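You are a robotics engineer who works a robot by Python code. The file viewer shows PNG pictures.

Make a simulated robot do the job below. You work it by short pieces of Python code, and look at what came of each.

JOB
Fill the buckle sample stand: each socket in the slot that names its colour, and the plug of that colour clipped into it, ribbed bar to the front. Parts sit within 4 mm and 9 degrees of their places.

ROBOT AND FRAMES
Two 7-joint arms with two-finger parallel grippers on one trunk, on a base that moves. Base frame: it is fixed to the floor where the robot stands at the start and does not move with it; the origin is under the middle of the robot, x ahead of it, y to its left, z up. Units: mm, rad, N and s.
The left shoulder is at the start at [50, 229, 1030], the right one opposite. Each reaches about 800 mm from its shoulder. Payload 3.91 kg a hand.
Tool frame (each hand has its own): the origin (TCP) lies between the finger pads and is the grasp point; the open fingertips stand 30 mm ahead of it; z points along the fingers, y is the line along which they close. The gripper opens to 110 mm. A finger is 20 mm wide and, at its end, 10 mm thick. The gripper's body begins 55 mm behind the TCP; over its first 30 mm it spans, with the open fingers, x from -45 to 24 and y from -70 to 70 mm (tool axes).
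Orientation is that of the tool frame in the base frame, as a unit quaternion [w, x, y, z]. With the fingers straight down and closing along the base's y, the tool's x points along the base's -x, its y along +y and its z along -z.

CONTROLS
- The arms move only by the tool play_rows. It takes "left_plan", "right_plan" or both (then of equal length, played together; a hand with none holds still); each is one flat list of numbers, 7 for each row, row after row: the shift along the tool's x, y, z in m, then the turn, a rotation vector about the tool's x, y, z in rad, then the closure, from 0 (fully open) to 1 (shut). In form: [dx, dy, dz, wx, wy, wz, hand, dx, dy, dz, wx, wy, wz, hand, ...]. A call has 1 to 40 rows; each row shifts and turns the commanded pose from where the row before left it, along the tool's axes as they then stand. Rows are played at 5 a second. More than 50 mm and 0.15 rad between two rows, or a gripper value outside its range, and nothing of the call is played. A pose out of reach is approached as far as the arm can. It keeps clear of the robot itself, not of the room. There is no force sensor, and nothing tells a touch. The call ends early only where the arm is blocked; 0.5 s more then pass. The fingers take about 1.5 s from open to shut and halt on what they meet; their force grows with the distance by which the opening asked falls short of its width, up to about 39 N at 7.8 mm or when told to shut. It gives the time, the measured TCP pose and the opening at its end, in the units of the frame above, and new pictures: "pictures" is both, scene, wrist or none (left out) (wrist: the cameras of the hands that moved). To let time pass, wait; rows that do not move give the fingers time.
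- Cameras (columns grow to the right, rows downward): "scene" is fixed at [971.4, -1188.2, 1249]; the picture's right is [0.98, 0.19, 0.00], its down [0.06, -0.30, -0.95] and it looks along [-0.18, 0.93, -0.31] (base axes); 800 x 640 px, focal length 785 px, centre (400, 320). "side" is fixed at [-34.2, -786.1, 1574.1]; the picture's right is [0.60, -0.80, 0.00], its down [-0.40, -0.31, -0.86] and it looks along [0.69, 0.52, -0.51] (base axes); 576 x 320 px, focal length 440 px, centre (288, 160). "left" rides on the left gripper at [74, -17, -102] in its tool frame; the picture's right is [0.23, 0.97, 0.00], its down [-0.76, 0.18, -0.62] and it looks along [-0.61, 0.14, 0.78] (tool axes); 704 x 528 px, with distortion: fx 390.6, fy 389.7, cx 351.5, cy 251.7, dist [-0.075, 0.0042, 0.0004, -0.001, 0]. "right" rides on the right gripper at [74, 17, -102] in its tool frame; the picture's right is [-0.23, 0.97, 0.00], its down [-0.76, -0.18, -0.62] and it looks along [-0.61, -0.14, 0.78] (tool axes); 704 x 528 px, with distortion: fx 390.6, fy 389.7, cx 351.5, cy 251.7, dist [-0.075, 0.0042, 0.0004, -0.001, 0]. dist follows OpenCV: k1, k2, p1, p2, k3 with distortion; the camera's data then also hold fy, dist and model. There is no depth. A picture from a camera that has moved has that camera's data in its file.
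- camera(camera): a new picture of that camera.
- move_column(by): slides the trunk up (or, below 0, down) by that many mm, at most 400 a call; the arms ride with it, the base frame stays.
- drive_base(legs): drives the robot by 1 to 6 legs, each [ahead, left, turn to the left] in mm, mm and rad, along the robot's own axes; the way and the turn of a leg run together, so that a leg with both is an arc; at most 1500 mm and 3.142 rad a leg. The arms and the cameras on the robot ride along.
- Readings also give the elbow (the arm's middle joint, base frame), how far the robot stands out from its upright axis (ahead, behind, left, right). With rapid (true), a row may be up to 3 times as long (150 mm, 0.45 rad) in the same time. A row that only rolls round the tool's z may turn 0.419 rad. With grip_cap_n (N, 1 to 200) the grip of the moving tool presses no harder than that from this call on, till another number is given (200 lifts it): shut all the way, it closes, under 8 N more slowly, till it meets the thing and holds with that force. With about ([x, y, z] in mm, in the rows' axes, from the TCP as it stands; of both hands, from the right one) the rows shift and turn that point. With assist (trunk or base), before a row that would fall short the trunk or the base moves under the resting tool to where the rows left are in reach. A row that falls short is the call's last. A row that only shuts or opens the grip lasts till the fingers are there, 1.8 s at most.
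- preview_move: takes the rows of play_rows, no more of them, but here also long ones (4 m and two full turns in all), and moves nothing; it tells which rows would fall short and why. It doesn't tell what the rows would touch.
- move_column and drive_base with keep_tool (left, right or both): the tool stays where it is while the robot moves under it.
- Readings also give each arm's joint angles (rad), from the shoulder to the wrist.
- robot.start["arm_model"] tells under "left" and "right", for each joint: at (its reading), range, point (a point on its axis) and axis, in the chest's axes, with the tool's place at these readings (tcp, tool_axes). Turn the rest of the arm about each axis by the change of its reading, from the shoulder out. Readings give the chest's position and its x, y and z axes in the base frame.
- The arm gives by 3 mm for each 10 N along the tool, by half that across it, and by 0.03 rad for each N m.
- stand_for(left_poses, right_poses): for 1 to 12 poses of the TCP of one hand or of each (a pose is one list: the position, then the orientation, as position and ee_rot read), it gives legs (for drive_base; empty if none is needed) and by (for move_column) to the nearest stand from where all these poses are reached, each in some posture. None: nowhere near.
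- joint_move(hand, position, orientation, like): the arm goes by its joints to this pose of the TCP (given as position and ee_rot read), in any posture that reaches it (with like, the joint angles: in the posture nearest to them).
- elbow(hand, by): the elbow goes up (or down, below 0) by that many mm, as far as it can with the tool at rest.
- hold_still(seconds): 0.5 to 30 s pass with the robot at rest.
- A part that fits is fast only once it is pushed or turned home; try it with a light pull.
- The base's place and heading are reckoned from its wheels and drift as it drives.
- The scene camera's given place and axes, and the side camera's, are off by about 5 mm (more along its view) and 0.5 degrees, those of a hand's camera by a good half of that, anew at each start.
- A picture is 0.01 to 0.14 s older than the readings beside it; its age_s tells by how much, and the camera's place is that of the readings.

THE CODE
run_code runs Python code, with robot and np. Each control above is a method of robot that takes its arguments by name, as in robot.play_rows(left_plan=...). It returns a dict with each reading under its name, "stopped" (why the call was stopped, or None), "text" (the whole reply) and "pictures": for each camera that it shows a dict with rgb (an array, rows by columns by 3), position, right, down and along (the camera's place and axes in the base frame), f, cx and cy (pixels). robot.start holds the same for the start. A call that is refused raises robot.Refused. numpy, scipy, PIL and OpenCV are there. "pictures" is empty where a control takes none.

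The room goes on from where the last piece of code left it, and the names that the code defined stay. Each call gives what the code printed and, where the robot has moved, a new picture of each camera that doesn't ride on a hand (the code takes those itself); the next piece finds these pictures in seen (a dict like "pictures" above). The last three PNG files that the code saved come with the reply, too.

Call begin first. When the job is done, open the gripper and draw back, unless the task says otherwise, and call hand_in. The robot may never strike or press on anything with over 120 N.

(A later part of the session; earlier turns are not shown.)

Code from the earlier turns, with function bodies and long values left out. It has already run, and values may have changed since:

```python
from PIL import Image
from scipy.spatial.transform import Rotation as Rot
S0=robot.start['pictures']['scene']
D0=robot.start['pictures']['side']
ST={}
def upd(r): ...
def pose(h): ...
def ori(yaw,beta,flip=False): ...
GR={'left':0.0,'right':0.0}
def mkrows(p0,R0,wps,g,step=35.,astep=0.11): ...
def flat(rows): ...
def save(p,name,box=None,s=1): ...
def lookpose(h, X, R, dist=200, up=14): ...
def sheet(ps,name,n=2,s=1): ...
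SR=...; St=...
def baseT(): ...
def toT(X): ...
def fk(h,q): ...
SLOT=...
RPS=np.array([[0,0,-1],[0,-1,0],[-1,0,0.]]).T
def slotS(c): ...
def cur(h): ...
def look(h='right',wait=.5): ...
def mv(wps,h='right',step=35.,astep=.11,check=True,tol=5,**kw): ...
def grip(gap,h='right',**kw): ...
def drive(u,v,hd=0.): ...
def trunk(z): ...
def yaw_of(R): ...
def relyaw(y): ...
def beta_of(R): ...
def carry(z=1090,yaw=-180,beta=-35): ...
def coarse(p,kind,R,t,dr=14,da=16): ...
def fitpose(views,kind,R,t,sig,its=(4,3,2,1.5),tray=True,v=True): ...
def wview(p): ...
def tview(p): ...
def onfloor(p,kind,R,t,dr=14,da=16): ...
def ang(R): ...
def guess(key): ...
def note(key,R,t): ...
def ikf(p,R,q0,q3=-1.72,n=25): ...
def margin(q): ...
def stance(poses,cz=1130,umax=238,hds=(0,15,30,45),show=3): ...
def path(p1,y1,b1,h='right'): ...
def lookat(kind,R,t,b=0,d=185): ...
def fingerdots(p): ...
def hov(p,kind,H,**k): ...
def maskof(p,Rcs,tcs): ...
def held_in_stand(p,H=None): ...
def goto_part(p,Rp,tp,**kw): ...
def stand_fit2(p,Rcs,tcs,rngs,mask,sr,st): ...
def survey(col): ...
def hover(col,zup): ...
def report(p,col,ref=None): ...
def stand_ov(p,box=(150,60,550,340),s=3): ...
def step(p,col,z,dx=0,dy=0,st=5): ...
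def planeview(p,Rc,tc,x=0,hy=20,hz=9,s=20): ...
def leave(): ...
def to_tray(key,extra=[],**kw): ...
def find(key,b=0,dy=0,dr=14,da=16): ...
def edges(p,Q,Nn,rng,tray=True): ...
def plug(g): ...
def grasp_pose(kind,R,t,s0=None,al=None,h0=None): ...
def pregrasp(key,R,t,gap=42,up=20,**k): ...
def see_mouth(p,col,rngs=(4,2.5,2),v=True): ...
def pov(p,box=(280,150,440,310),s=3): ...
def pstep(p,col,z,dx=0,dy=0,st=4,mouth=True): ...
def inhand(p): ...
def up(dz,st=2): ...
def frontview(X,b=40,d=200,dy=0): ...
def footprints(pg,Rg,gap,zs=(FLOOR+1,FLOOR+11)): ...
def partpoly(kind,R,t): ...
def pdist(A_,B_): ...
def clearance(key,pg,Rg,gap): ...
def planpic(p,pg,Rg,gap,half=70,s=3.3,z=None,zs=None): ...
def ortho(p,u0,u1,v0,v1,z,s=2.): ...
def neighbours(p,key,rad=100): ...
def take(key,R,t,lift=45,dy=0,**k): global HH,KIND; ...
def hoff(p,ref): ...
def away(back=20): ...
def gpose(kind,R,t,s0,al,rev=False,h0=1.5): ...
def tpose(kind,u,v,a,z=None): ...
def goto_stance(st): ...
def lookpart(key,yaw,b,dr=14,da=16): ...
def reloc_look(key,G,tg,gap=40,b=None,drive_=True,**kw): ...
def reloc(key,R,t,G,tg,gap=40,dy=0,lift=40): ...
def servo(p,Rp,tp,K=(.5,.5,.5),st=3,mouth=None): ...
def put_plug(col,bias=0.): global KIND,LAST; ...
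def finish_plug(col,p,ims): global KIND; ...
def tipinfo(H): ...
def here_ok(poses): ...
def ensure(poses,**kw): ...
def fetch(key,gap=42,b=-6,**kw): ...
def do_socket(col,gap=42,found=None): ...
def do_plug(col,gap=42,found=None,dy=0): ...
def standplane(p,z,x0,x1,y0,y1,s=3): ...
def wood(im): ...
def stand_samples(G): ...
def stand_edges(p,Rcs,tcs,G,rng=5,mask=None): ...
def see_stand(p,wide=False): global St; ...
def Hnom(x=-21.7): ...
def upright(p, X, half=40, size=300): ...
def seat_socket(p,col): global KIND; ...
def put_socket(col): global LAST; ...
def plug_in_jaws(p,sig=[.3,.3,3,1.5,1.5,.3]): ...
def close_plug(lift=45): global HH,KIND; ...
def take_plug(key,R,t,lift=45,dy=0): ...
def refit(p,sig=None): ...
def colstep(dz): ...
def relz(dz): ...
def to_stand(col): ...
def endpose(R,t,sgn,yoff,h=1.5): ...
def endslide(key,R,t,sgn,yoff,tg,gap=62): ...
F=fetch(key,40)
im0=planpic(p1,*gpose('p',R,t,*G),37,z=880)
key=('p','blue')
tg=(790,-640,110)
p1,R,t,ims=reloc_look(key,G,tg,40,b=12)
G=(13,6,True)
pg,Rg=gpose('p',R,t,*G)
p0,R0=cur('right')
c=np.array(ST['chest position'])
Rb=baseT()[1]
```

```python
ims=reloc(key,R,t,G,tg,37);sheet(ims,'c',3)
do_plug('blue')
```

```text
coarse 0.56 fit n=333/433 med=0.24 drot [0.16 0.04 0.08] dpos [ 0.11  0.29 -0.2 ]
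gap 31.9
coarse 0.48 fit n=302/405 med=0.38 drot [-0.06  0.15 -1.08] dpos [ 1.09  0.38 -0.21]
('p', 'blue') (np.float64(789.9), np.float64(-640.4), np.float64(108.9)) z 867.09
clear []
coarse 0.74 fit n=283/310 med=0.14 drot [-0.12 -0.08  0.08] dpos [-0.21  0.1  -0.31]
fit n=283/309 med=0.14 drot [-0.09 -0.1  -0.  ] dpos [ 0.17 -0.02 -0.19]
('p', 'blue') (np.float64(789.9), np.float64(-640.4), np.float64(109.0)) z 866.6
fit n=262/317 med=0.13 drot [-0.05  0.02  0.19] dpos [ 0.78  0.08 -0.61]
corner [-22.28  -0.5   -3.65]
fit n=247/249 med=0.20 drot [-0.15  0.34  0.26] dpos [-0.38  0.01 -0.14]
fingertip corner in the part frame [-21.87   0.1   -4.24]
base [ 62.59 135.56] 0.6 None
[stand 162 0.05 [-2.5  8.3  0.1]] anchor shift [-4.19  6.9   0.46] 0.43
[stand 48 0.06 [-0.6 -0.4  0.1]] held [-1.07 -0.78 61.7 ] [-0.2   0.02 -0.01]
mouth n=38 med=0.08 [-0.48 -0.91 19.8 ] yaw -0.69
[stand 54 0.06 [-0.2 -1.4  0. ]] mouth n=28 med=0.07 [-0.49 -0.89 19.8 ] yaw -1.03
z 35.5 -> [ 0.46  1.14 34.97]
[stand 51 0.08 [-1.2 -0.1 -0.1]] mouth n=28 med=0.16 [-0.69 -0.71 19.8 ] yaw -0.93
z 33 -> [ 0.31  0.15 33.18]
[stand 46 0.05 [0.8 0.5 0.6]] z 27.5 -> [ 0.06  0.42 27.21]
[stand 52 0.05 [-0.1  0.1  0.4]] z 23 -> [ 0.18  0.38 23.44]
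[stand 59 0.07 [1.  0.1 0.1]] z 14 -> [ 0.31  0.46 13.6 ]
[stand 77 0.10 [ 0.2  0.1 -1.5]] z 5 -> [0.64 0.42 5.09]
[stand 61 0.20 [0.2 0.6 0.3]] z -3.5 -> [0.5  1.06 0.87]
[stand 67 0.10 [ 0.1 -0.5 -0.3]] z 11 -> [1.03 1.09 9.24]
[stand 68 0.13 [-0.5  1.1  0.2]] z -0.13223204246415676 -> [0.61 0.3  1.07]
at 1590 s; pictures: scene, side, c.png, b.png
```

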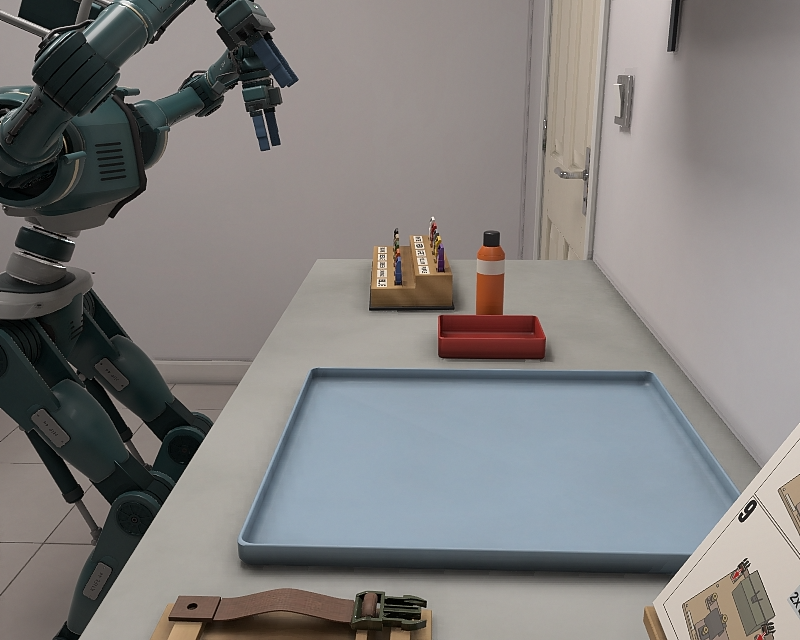

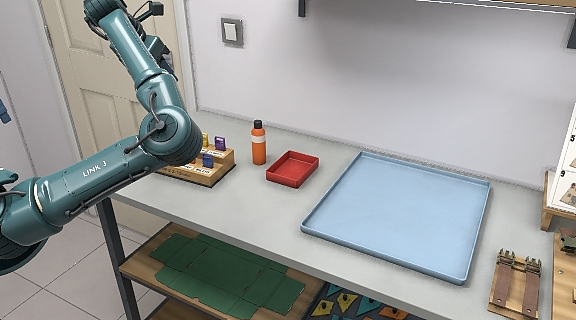

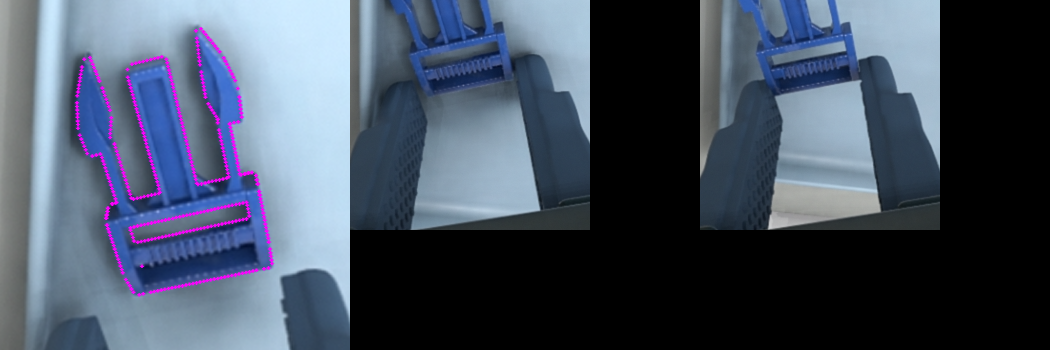

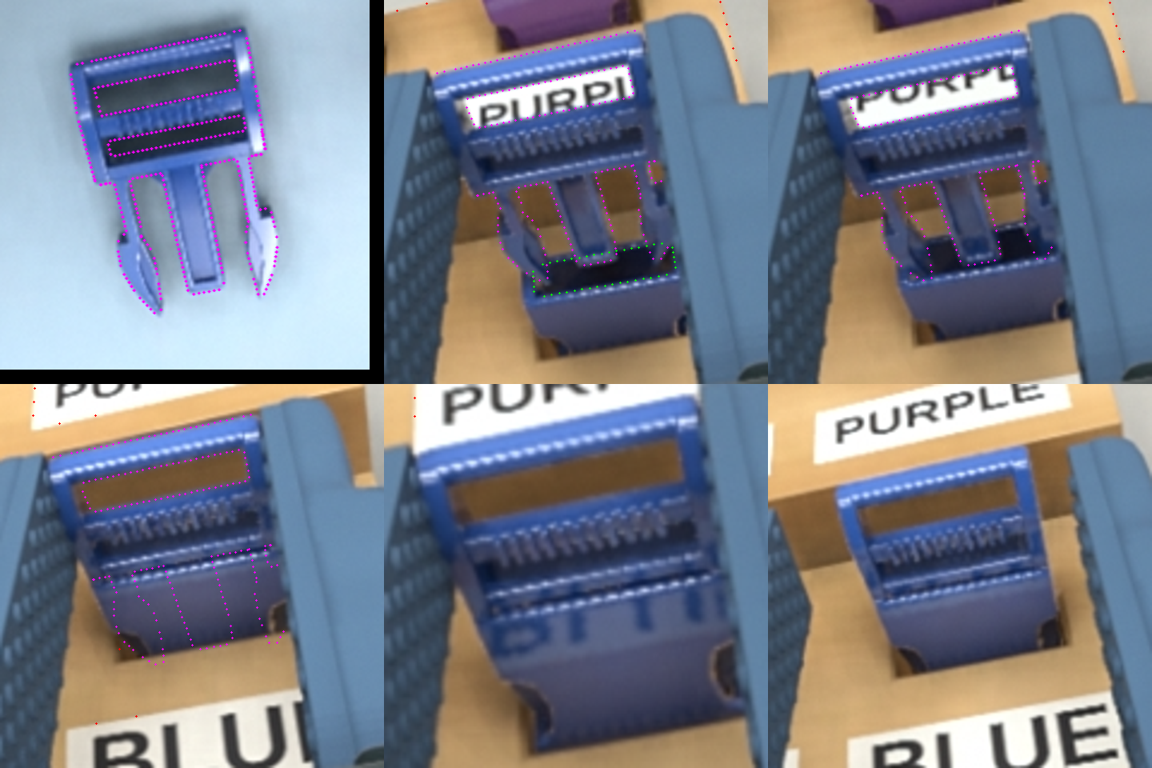

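```python
drive(120,290,0);trunk(1040);grip(105);ps=survey('green');ov=ps['rgb'][:300].copy()
ims=[]
for c in ('white','red','grey','yellow','purple'):
    p=frontview(SR@(slotS(c)+[0,0,16])+St,b=25,d=215);see_stand(p);ims.append(upright(p,slotS(c)+[-5,0,14],32,290))
im2=[]
for c in ('blue','orange','green','beige','black'):
    R=ori(ang(SR),35);pt=lookpose('right',SR@(slotS(c)+[0,0,16])+St,R,205,8)
    if not im2: p0,R0=cur('right');mv([(np.r_[pt[:2],p0[2]+10],R0)])
    p=frontview(SR@(slotS(c)+[0,0,16])+St,b=35,d=205);see_stand(p);im2.append(upright(p,slotS(c)+[-5,0,14],32,290))
sheet(ims+im2[::-1],'a',5)
p0,R0=cur('right');mv([(np.r_[p0[:2],1060],R0)]);trunk(1130);drive(215,290,0)
y=ang(SR);R=ori(y,-22);mv(path(lookpose('right',SR@np.array([36,0,30])+St,R,290,16),y,-22));pt_=look();see_stand(pt_,True)
R=ori(y+180,0);pp=lookpose('right',SR@np.array([45,20,45])+St,R,235,8);print(toT(pp));mv(path(pp,y+180,0));pb_=look()
sheet([standplane(pt_,40,-50,110,-170,170,3),np.array(Image.fromarray(pb_['rgb'][60:290,80:640]).resize((1120,460),Image.BICUBIC))],'b',1)
save(ov,'c',s=2)
```

```text
base [122.05 289.66] 0.5 None
[stand 171 0.07 [1.  0.7 0.1]] anchor shift [0.96 0.86 0.03] 0.04
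[707.   231.88 998.93]
[stand 93 0.07 [-0.9  0.4 -0.4]] [711.07 168.13 998.81]
[stand 114 0.05 [-0.7 -0.1  0. ]] [715.23 104.23 998.81]
[stand 121 0.07 [-0.7 -0.  -0.2]] [719.39  40.36 998.75]
[stand 83 0.08 [ 0.2 -1.5  0.9]] [723.83 -23.95 999.02]
[stand 66 0.06 [-0.7 -0.6 -0.3]] [651.16 -29.88 960.38]
[stand 56 0.09 [1.2 1.  0.8]] [647.13  34.3  960.61]
[stand 60 0.14 [ 0.5  0.4 -0.2]] [642.91  98.26 960.55]
[stand 77 0.09 [-0.5 -1.5 -0.3]] [638.44 161.66 960.46]
[stand 67 0.09 [-0.4  0.4 -0.4]] [633.96 225.62 960.33]
[stand 59 0.09 [1.8 0.6 0.4]] base [216.33 287.26] 0.3 None
[stand 228 0.05 [ 0.4 -1.  -0.8]] anchor shift [ 0.39 -1.23 -0.69] 0.17
[ 795.81  127.68 1044.  ]
at 1633 s; pictures: scene, side, a.png, b.png, c.png
```

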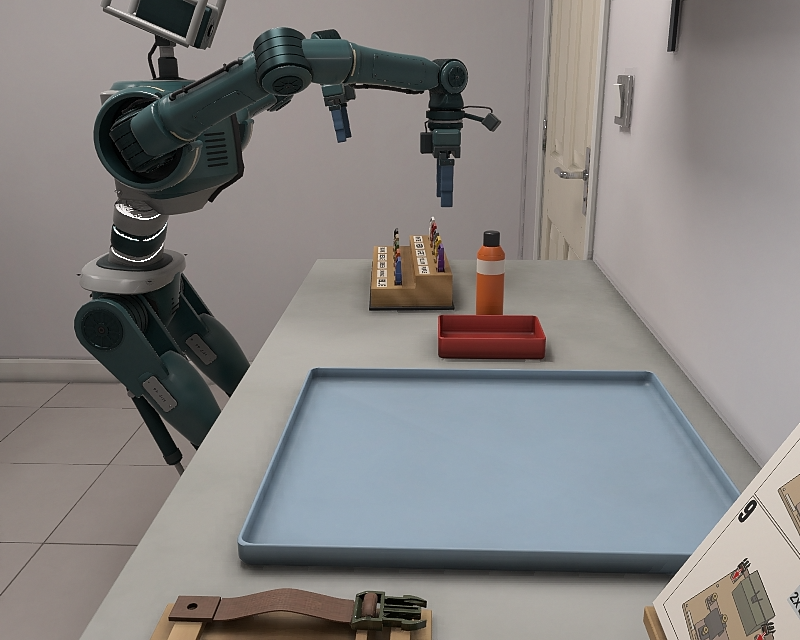

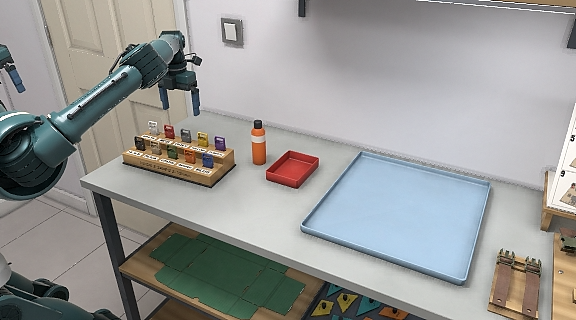

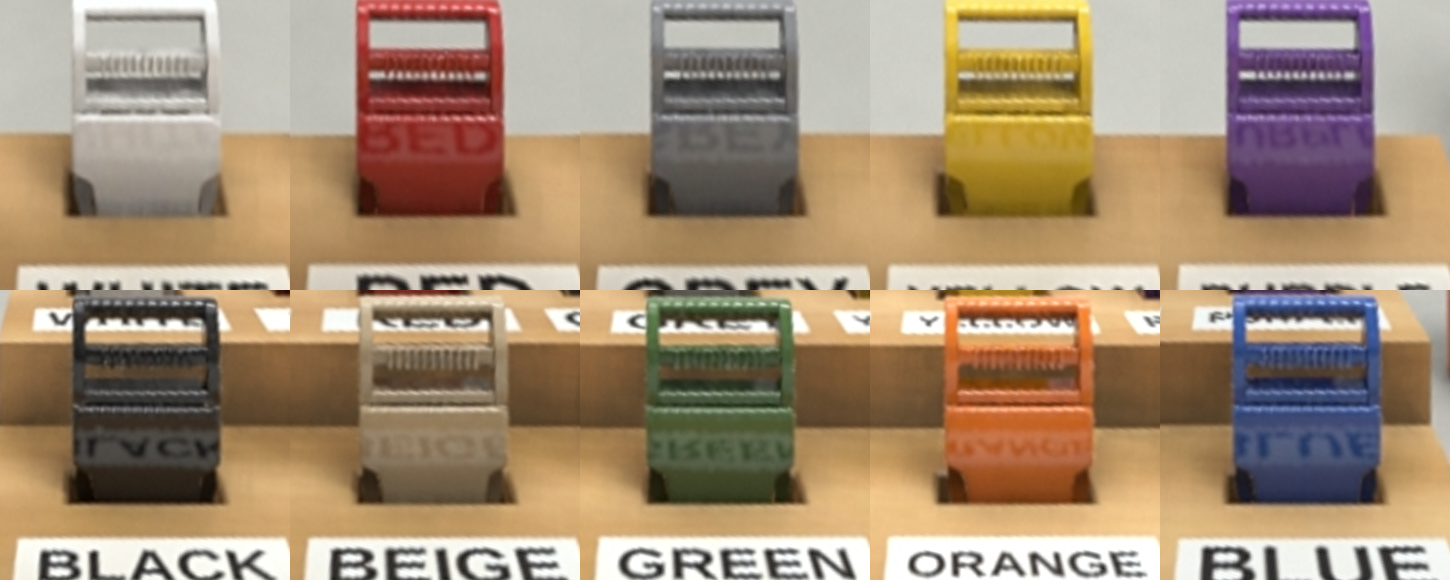

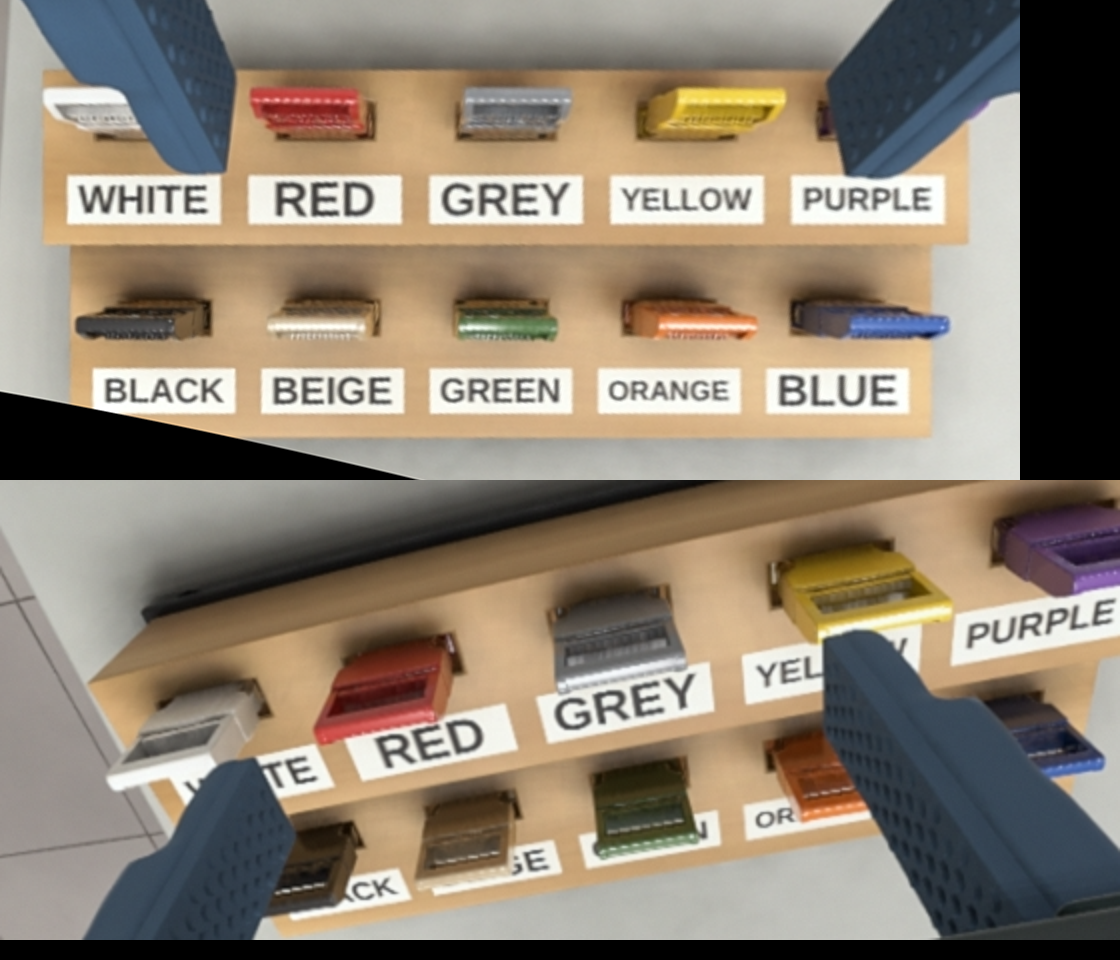

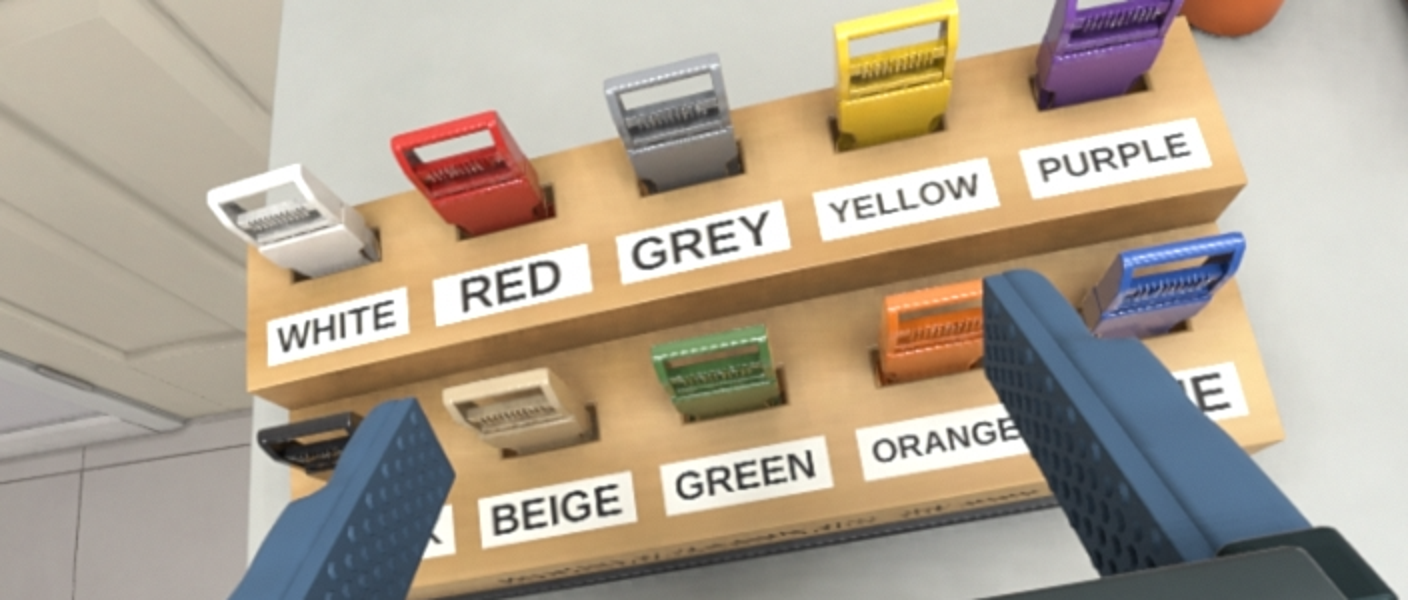

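```python
for c in SLOT:
    R,t=fitpose([(ps,*ps['cs']),(pt_,*pt_['cs'])],'p',RPS,slotS(c)+[0,0,20.5],[3,3,3,2,2,2],its=(3,2,1.5),tray=False,v=False)
    print(c,(t-slotS(c)-[0,0,20.5]).round(1),'deg',np.degrees(Rot.from_matrix(R@RPS.T).magnitude()).round(1))
carry(1130);grip(110);drive(40,200,0);upd(robot.hold_still(seconds=2))
print(toT(pose('left')[0]),toT(pose('right')[0]),ST['left_finger_gap'],ST['right_finger_gap'])
s=robot.camera(camera='scene')['pictures']['scene']['rgb'];d=robot.camera(camera='side')['pictures']['side']['rgb']
sheet([np.clip(np.abs(s.astype(int)-S0['rgb'])*3,0,255).astype(np.uint8),np.clip(np.abs(d.astype(int)-D0['rgb'])*3,0,255).astype(np.uint8)],'a')
```

```text
black [ 0.2 -1.1  0.4] deg 1.9
beige [-0.2 -0.2  0.4] deg 2.7
green [-0.8  0.6  0.9] deg 3.6
orange [-0.4  0.4  1.2] deg 5.4
blue [ 0.2 -0.2  0.2] deg 1.6
white [ 0.6 -0.3  0.2] deg 1.6
red [ 1.   1.3 -0.6] deg 0.7
grey [ 1.2  0.1 -0.8] deg 0.8
yellow [ 0.9 -1.2 -0.7] deg 1.0
purple [ 0.3  1.2 -0.7] deg 1.3
base [ 41.25 199.88] 0.5 None
[ 373.71  502.66 1116.3 ] [ 506.83    2.72 1130.1 ] 109.8 110.0
at 1639 s; pictures: scene, side, a.png
```

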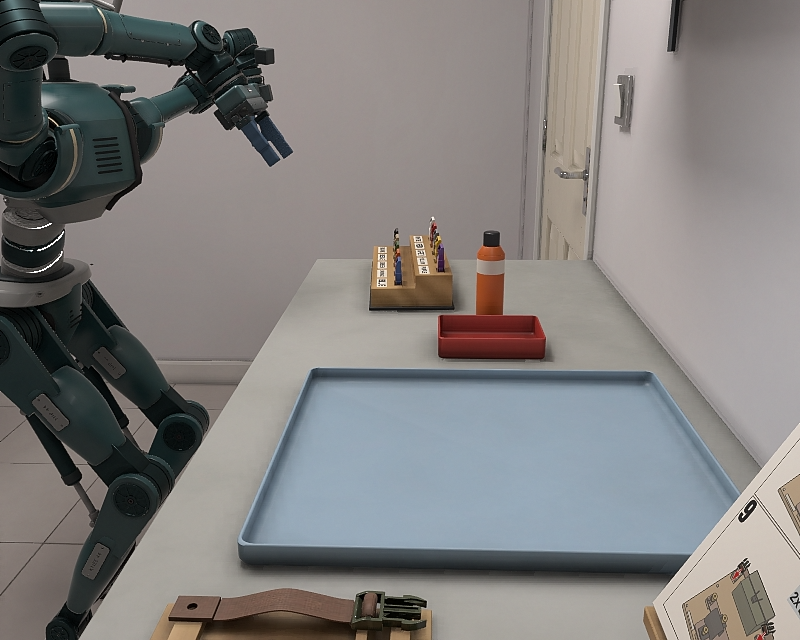

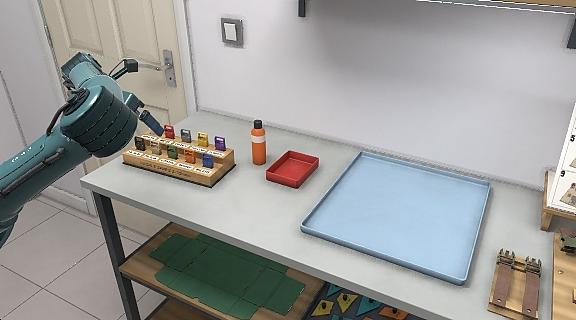

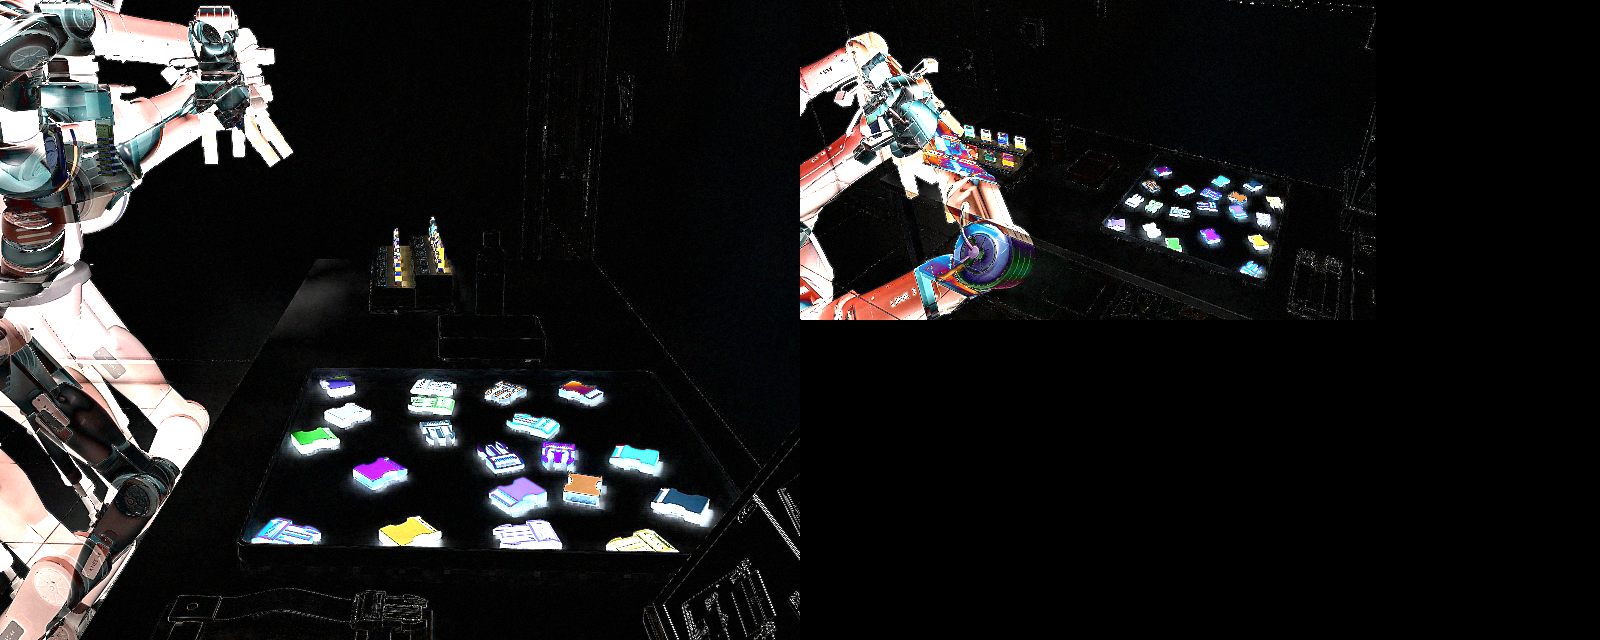

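Request:
hand_in()

```text
Handed in.
```

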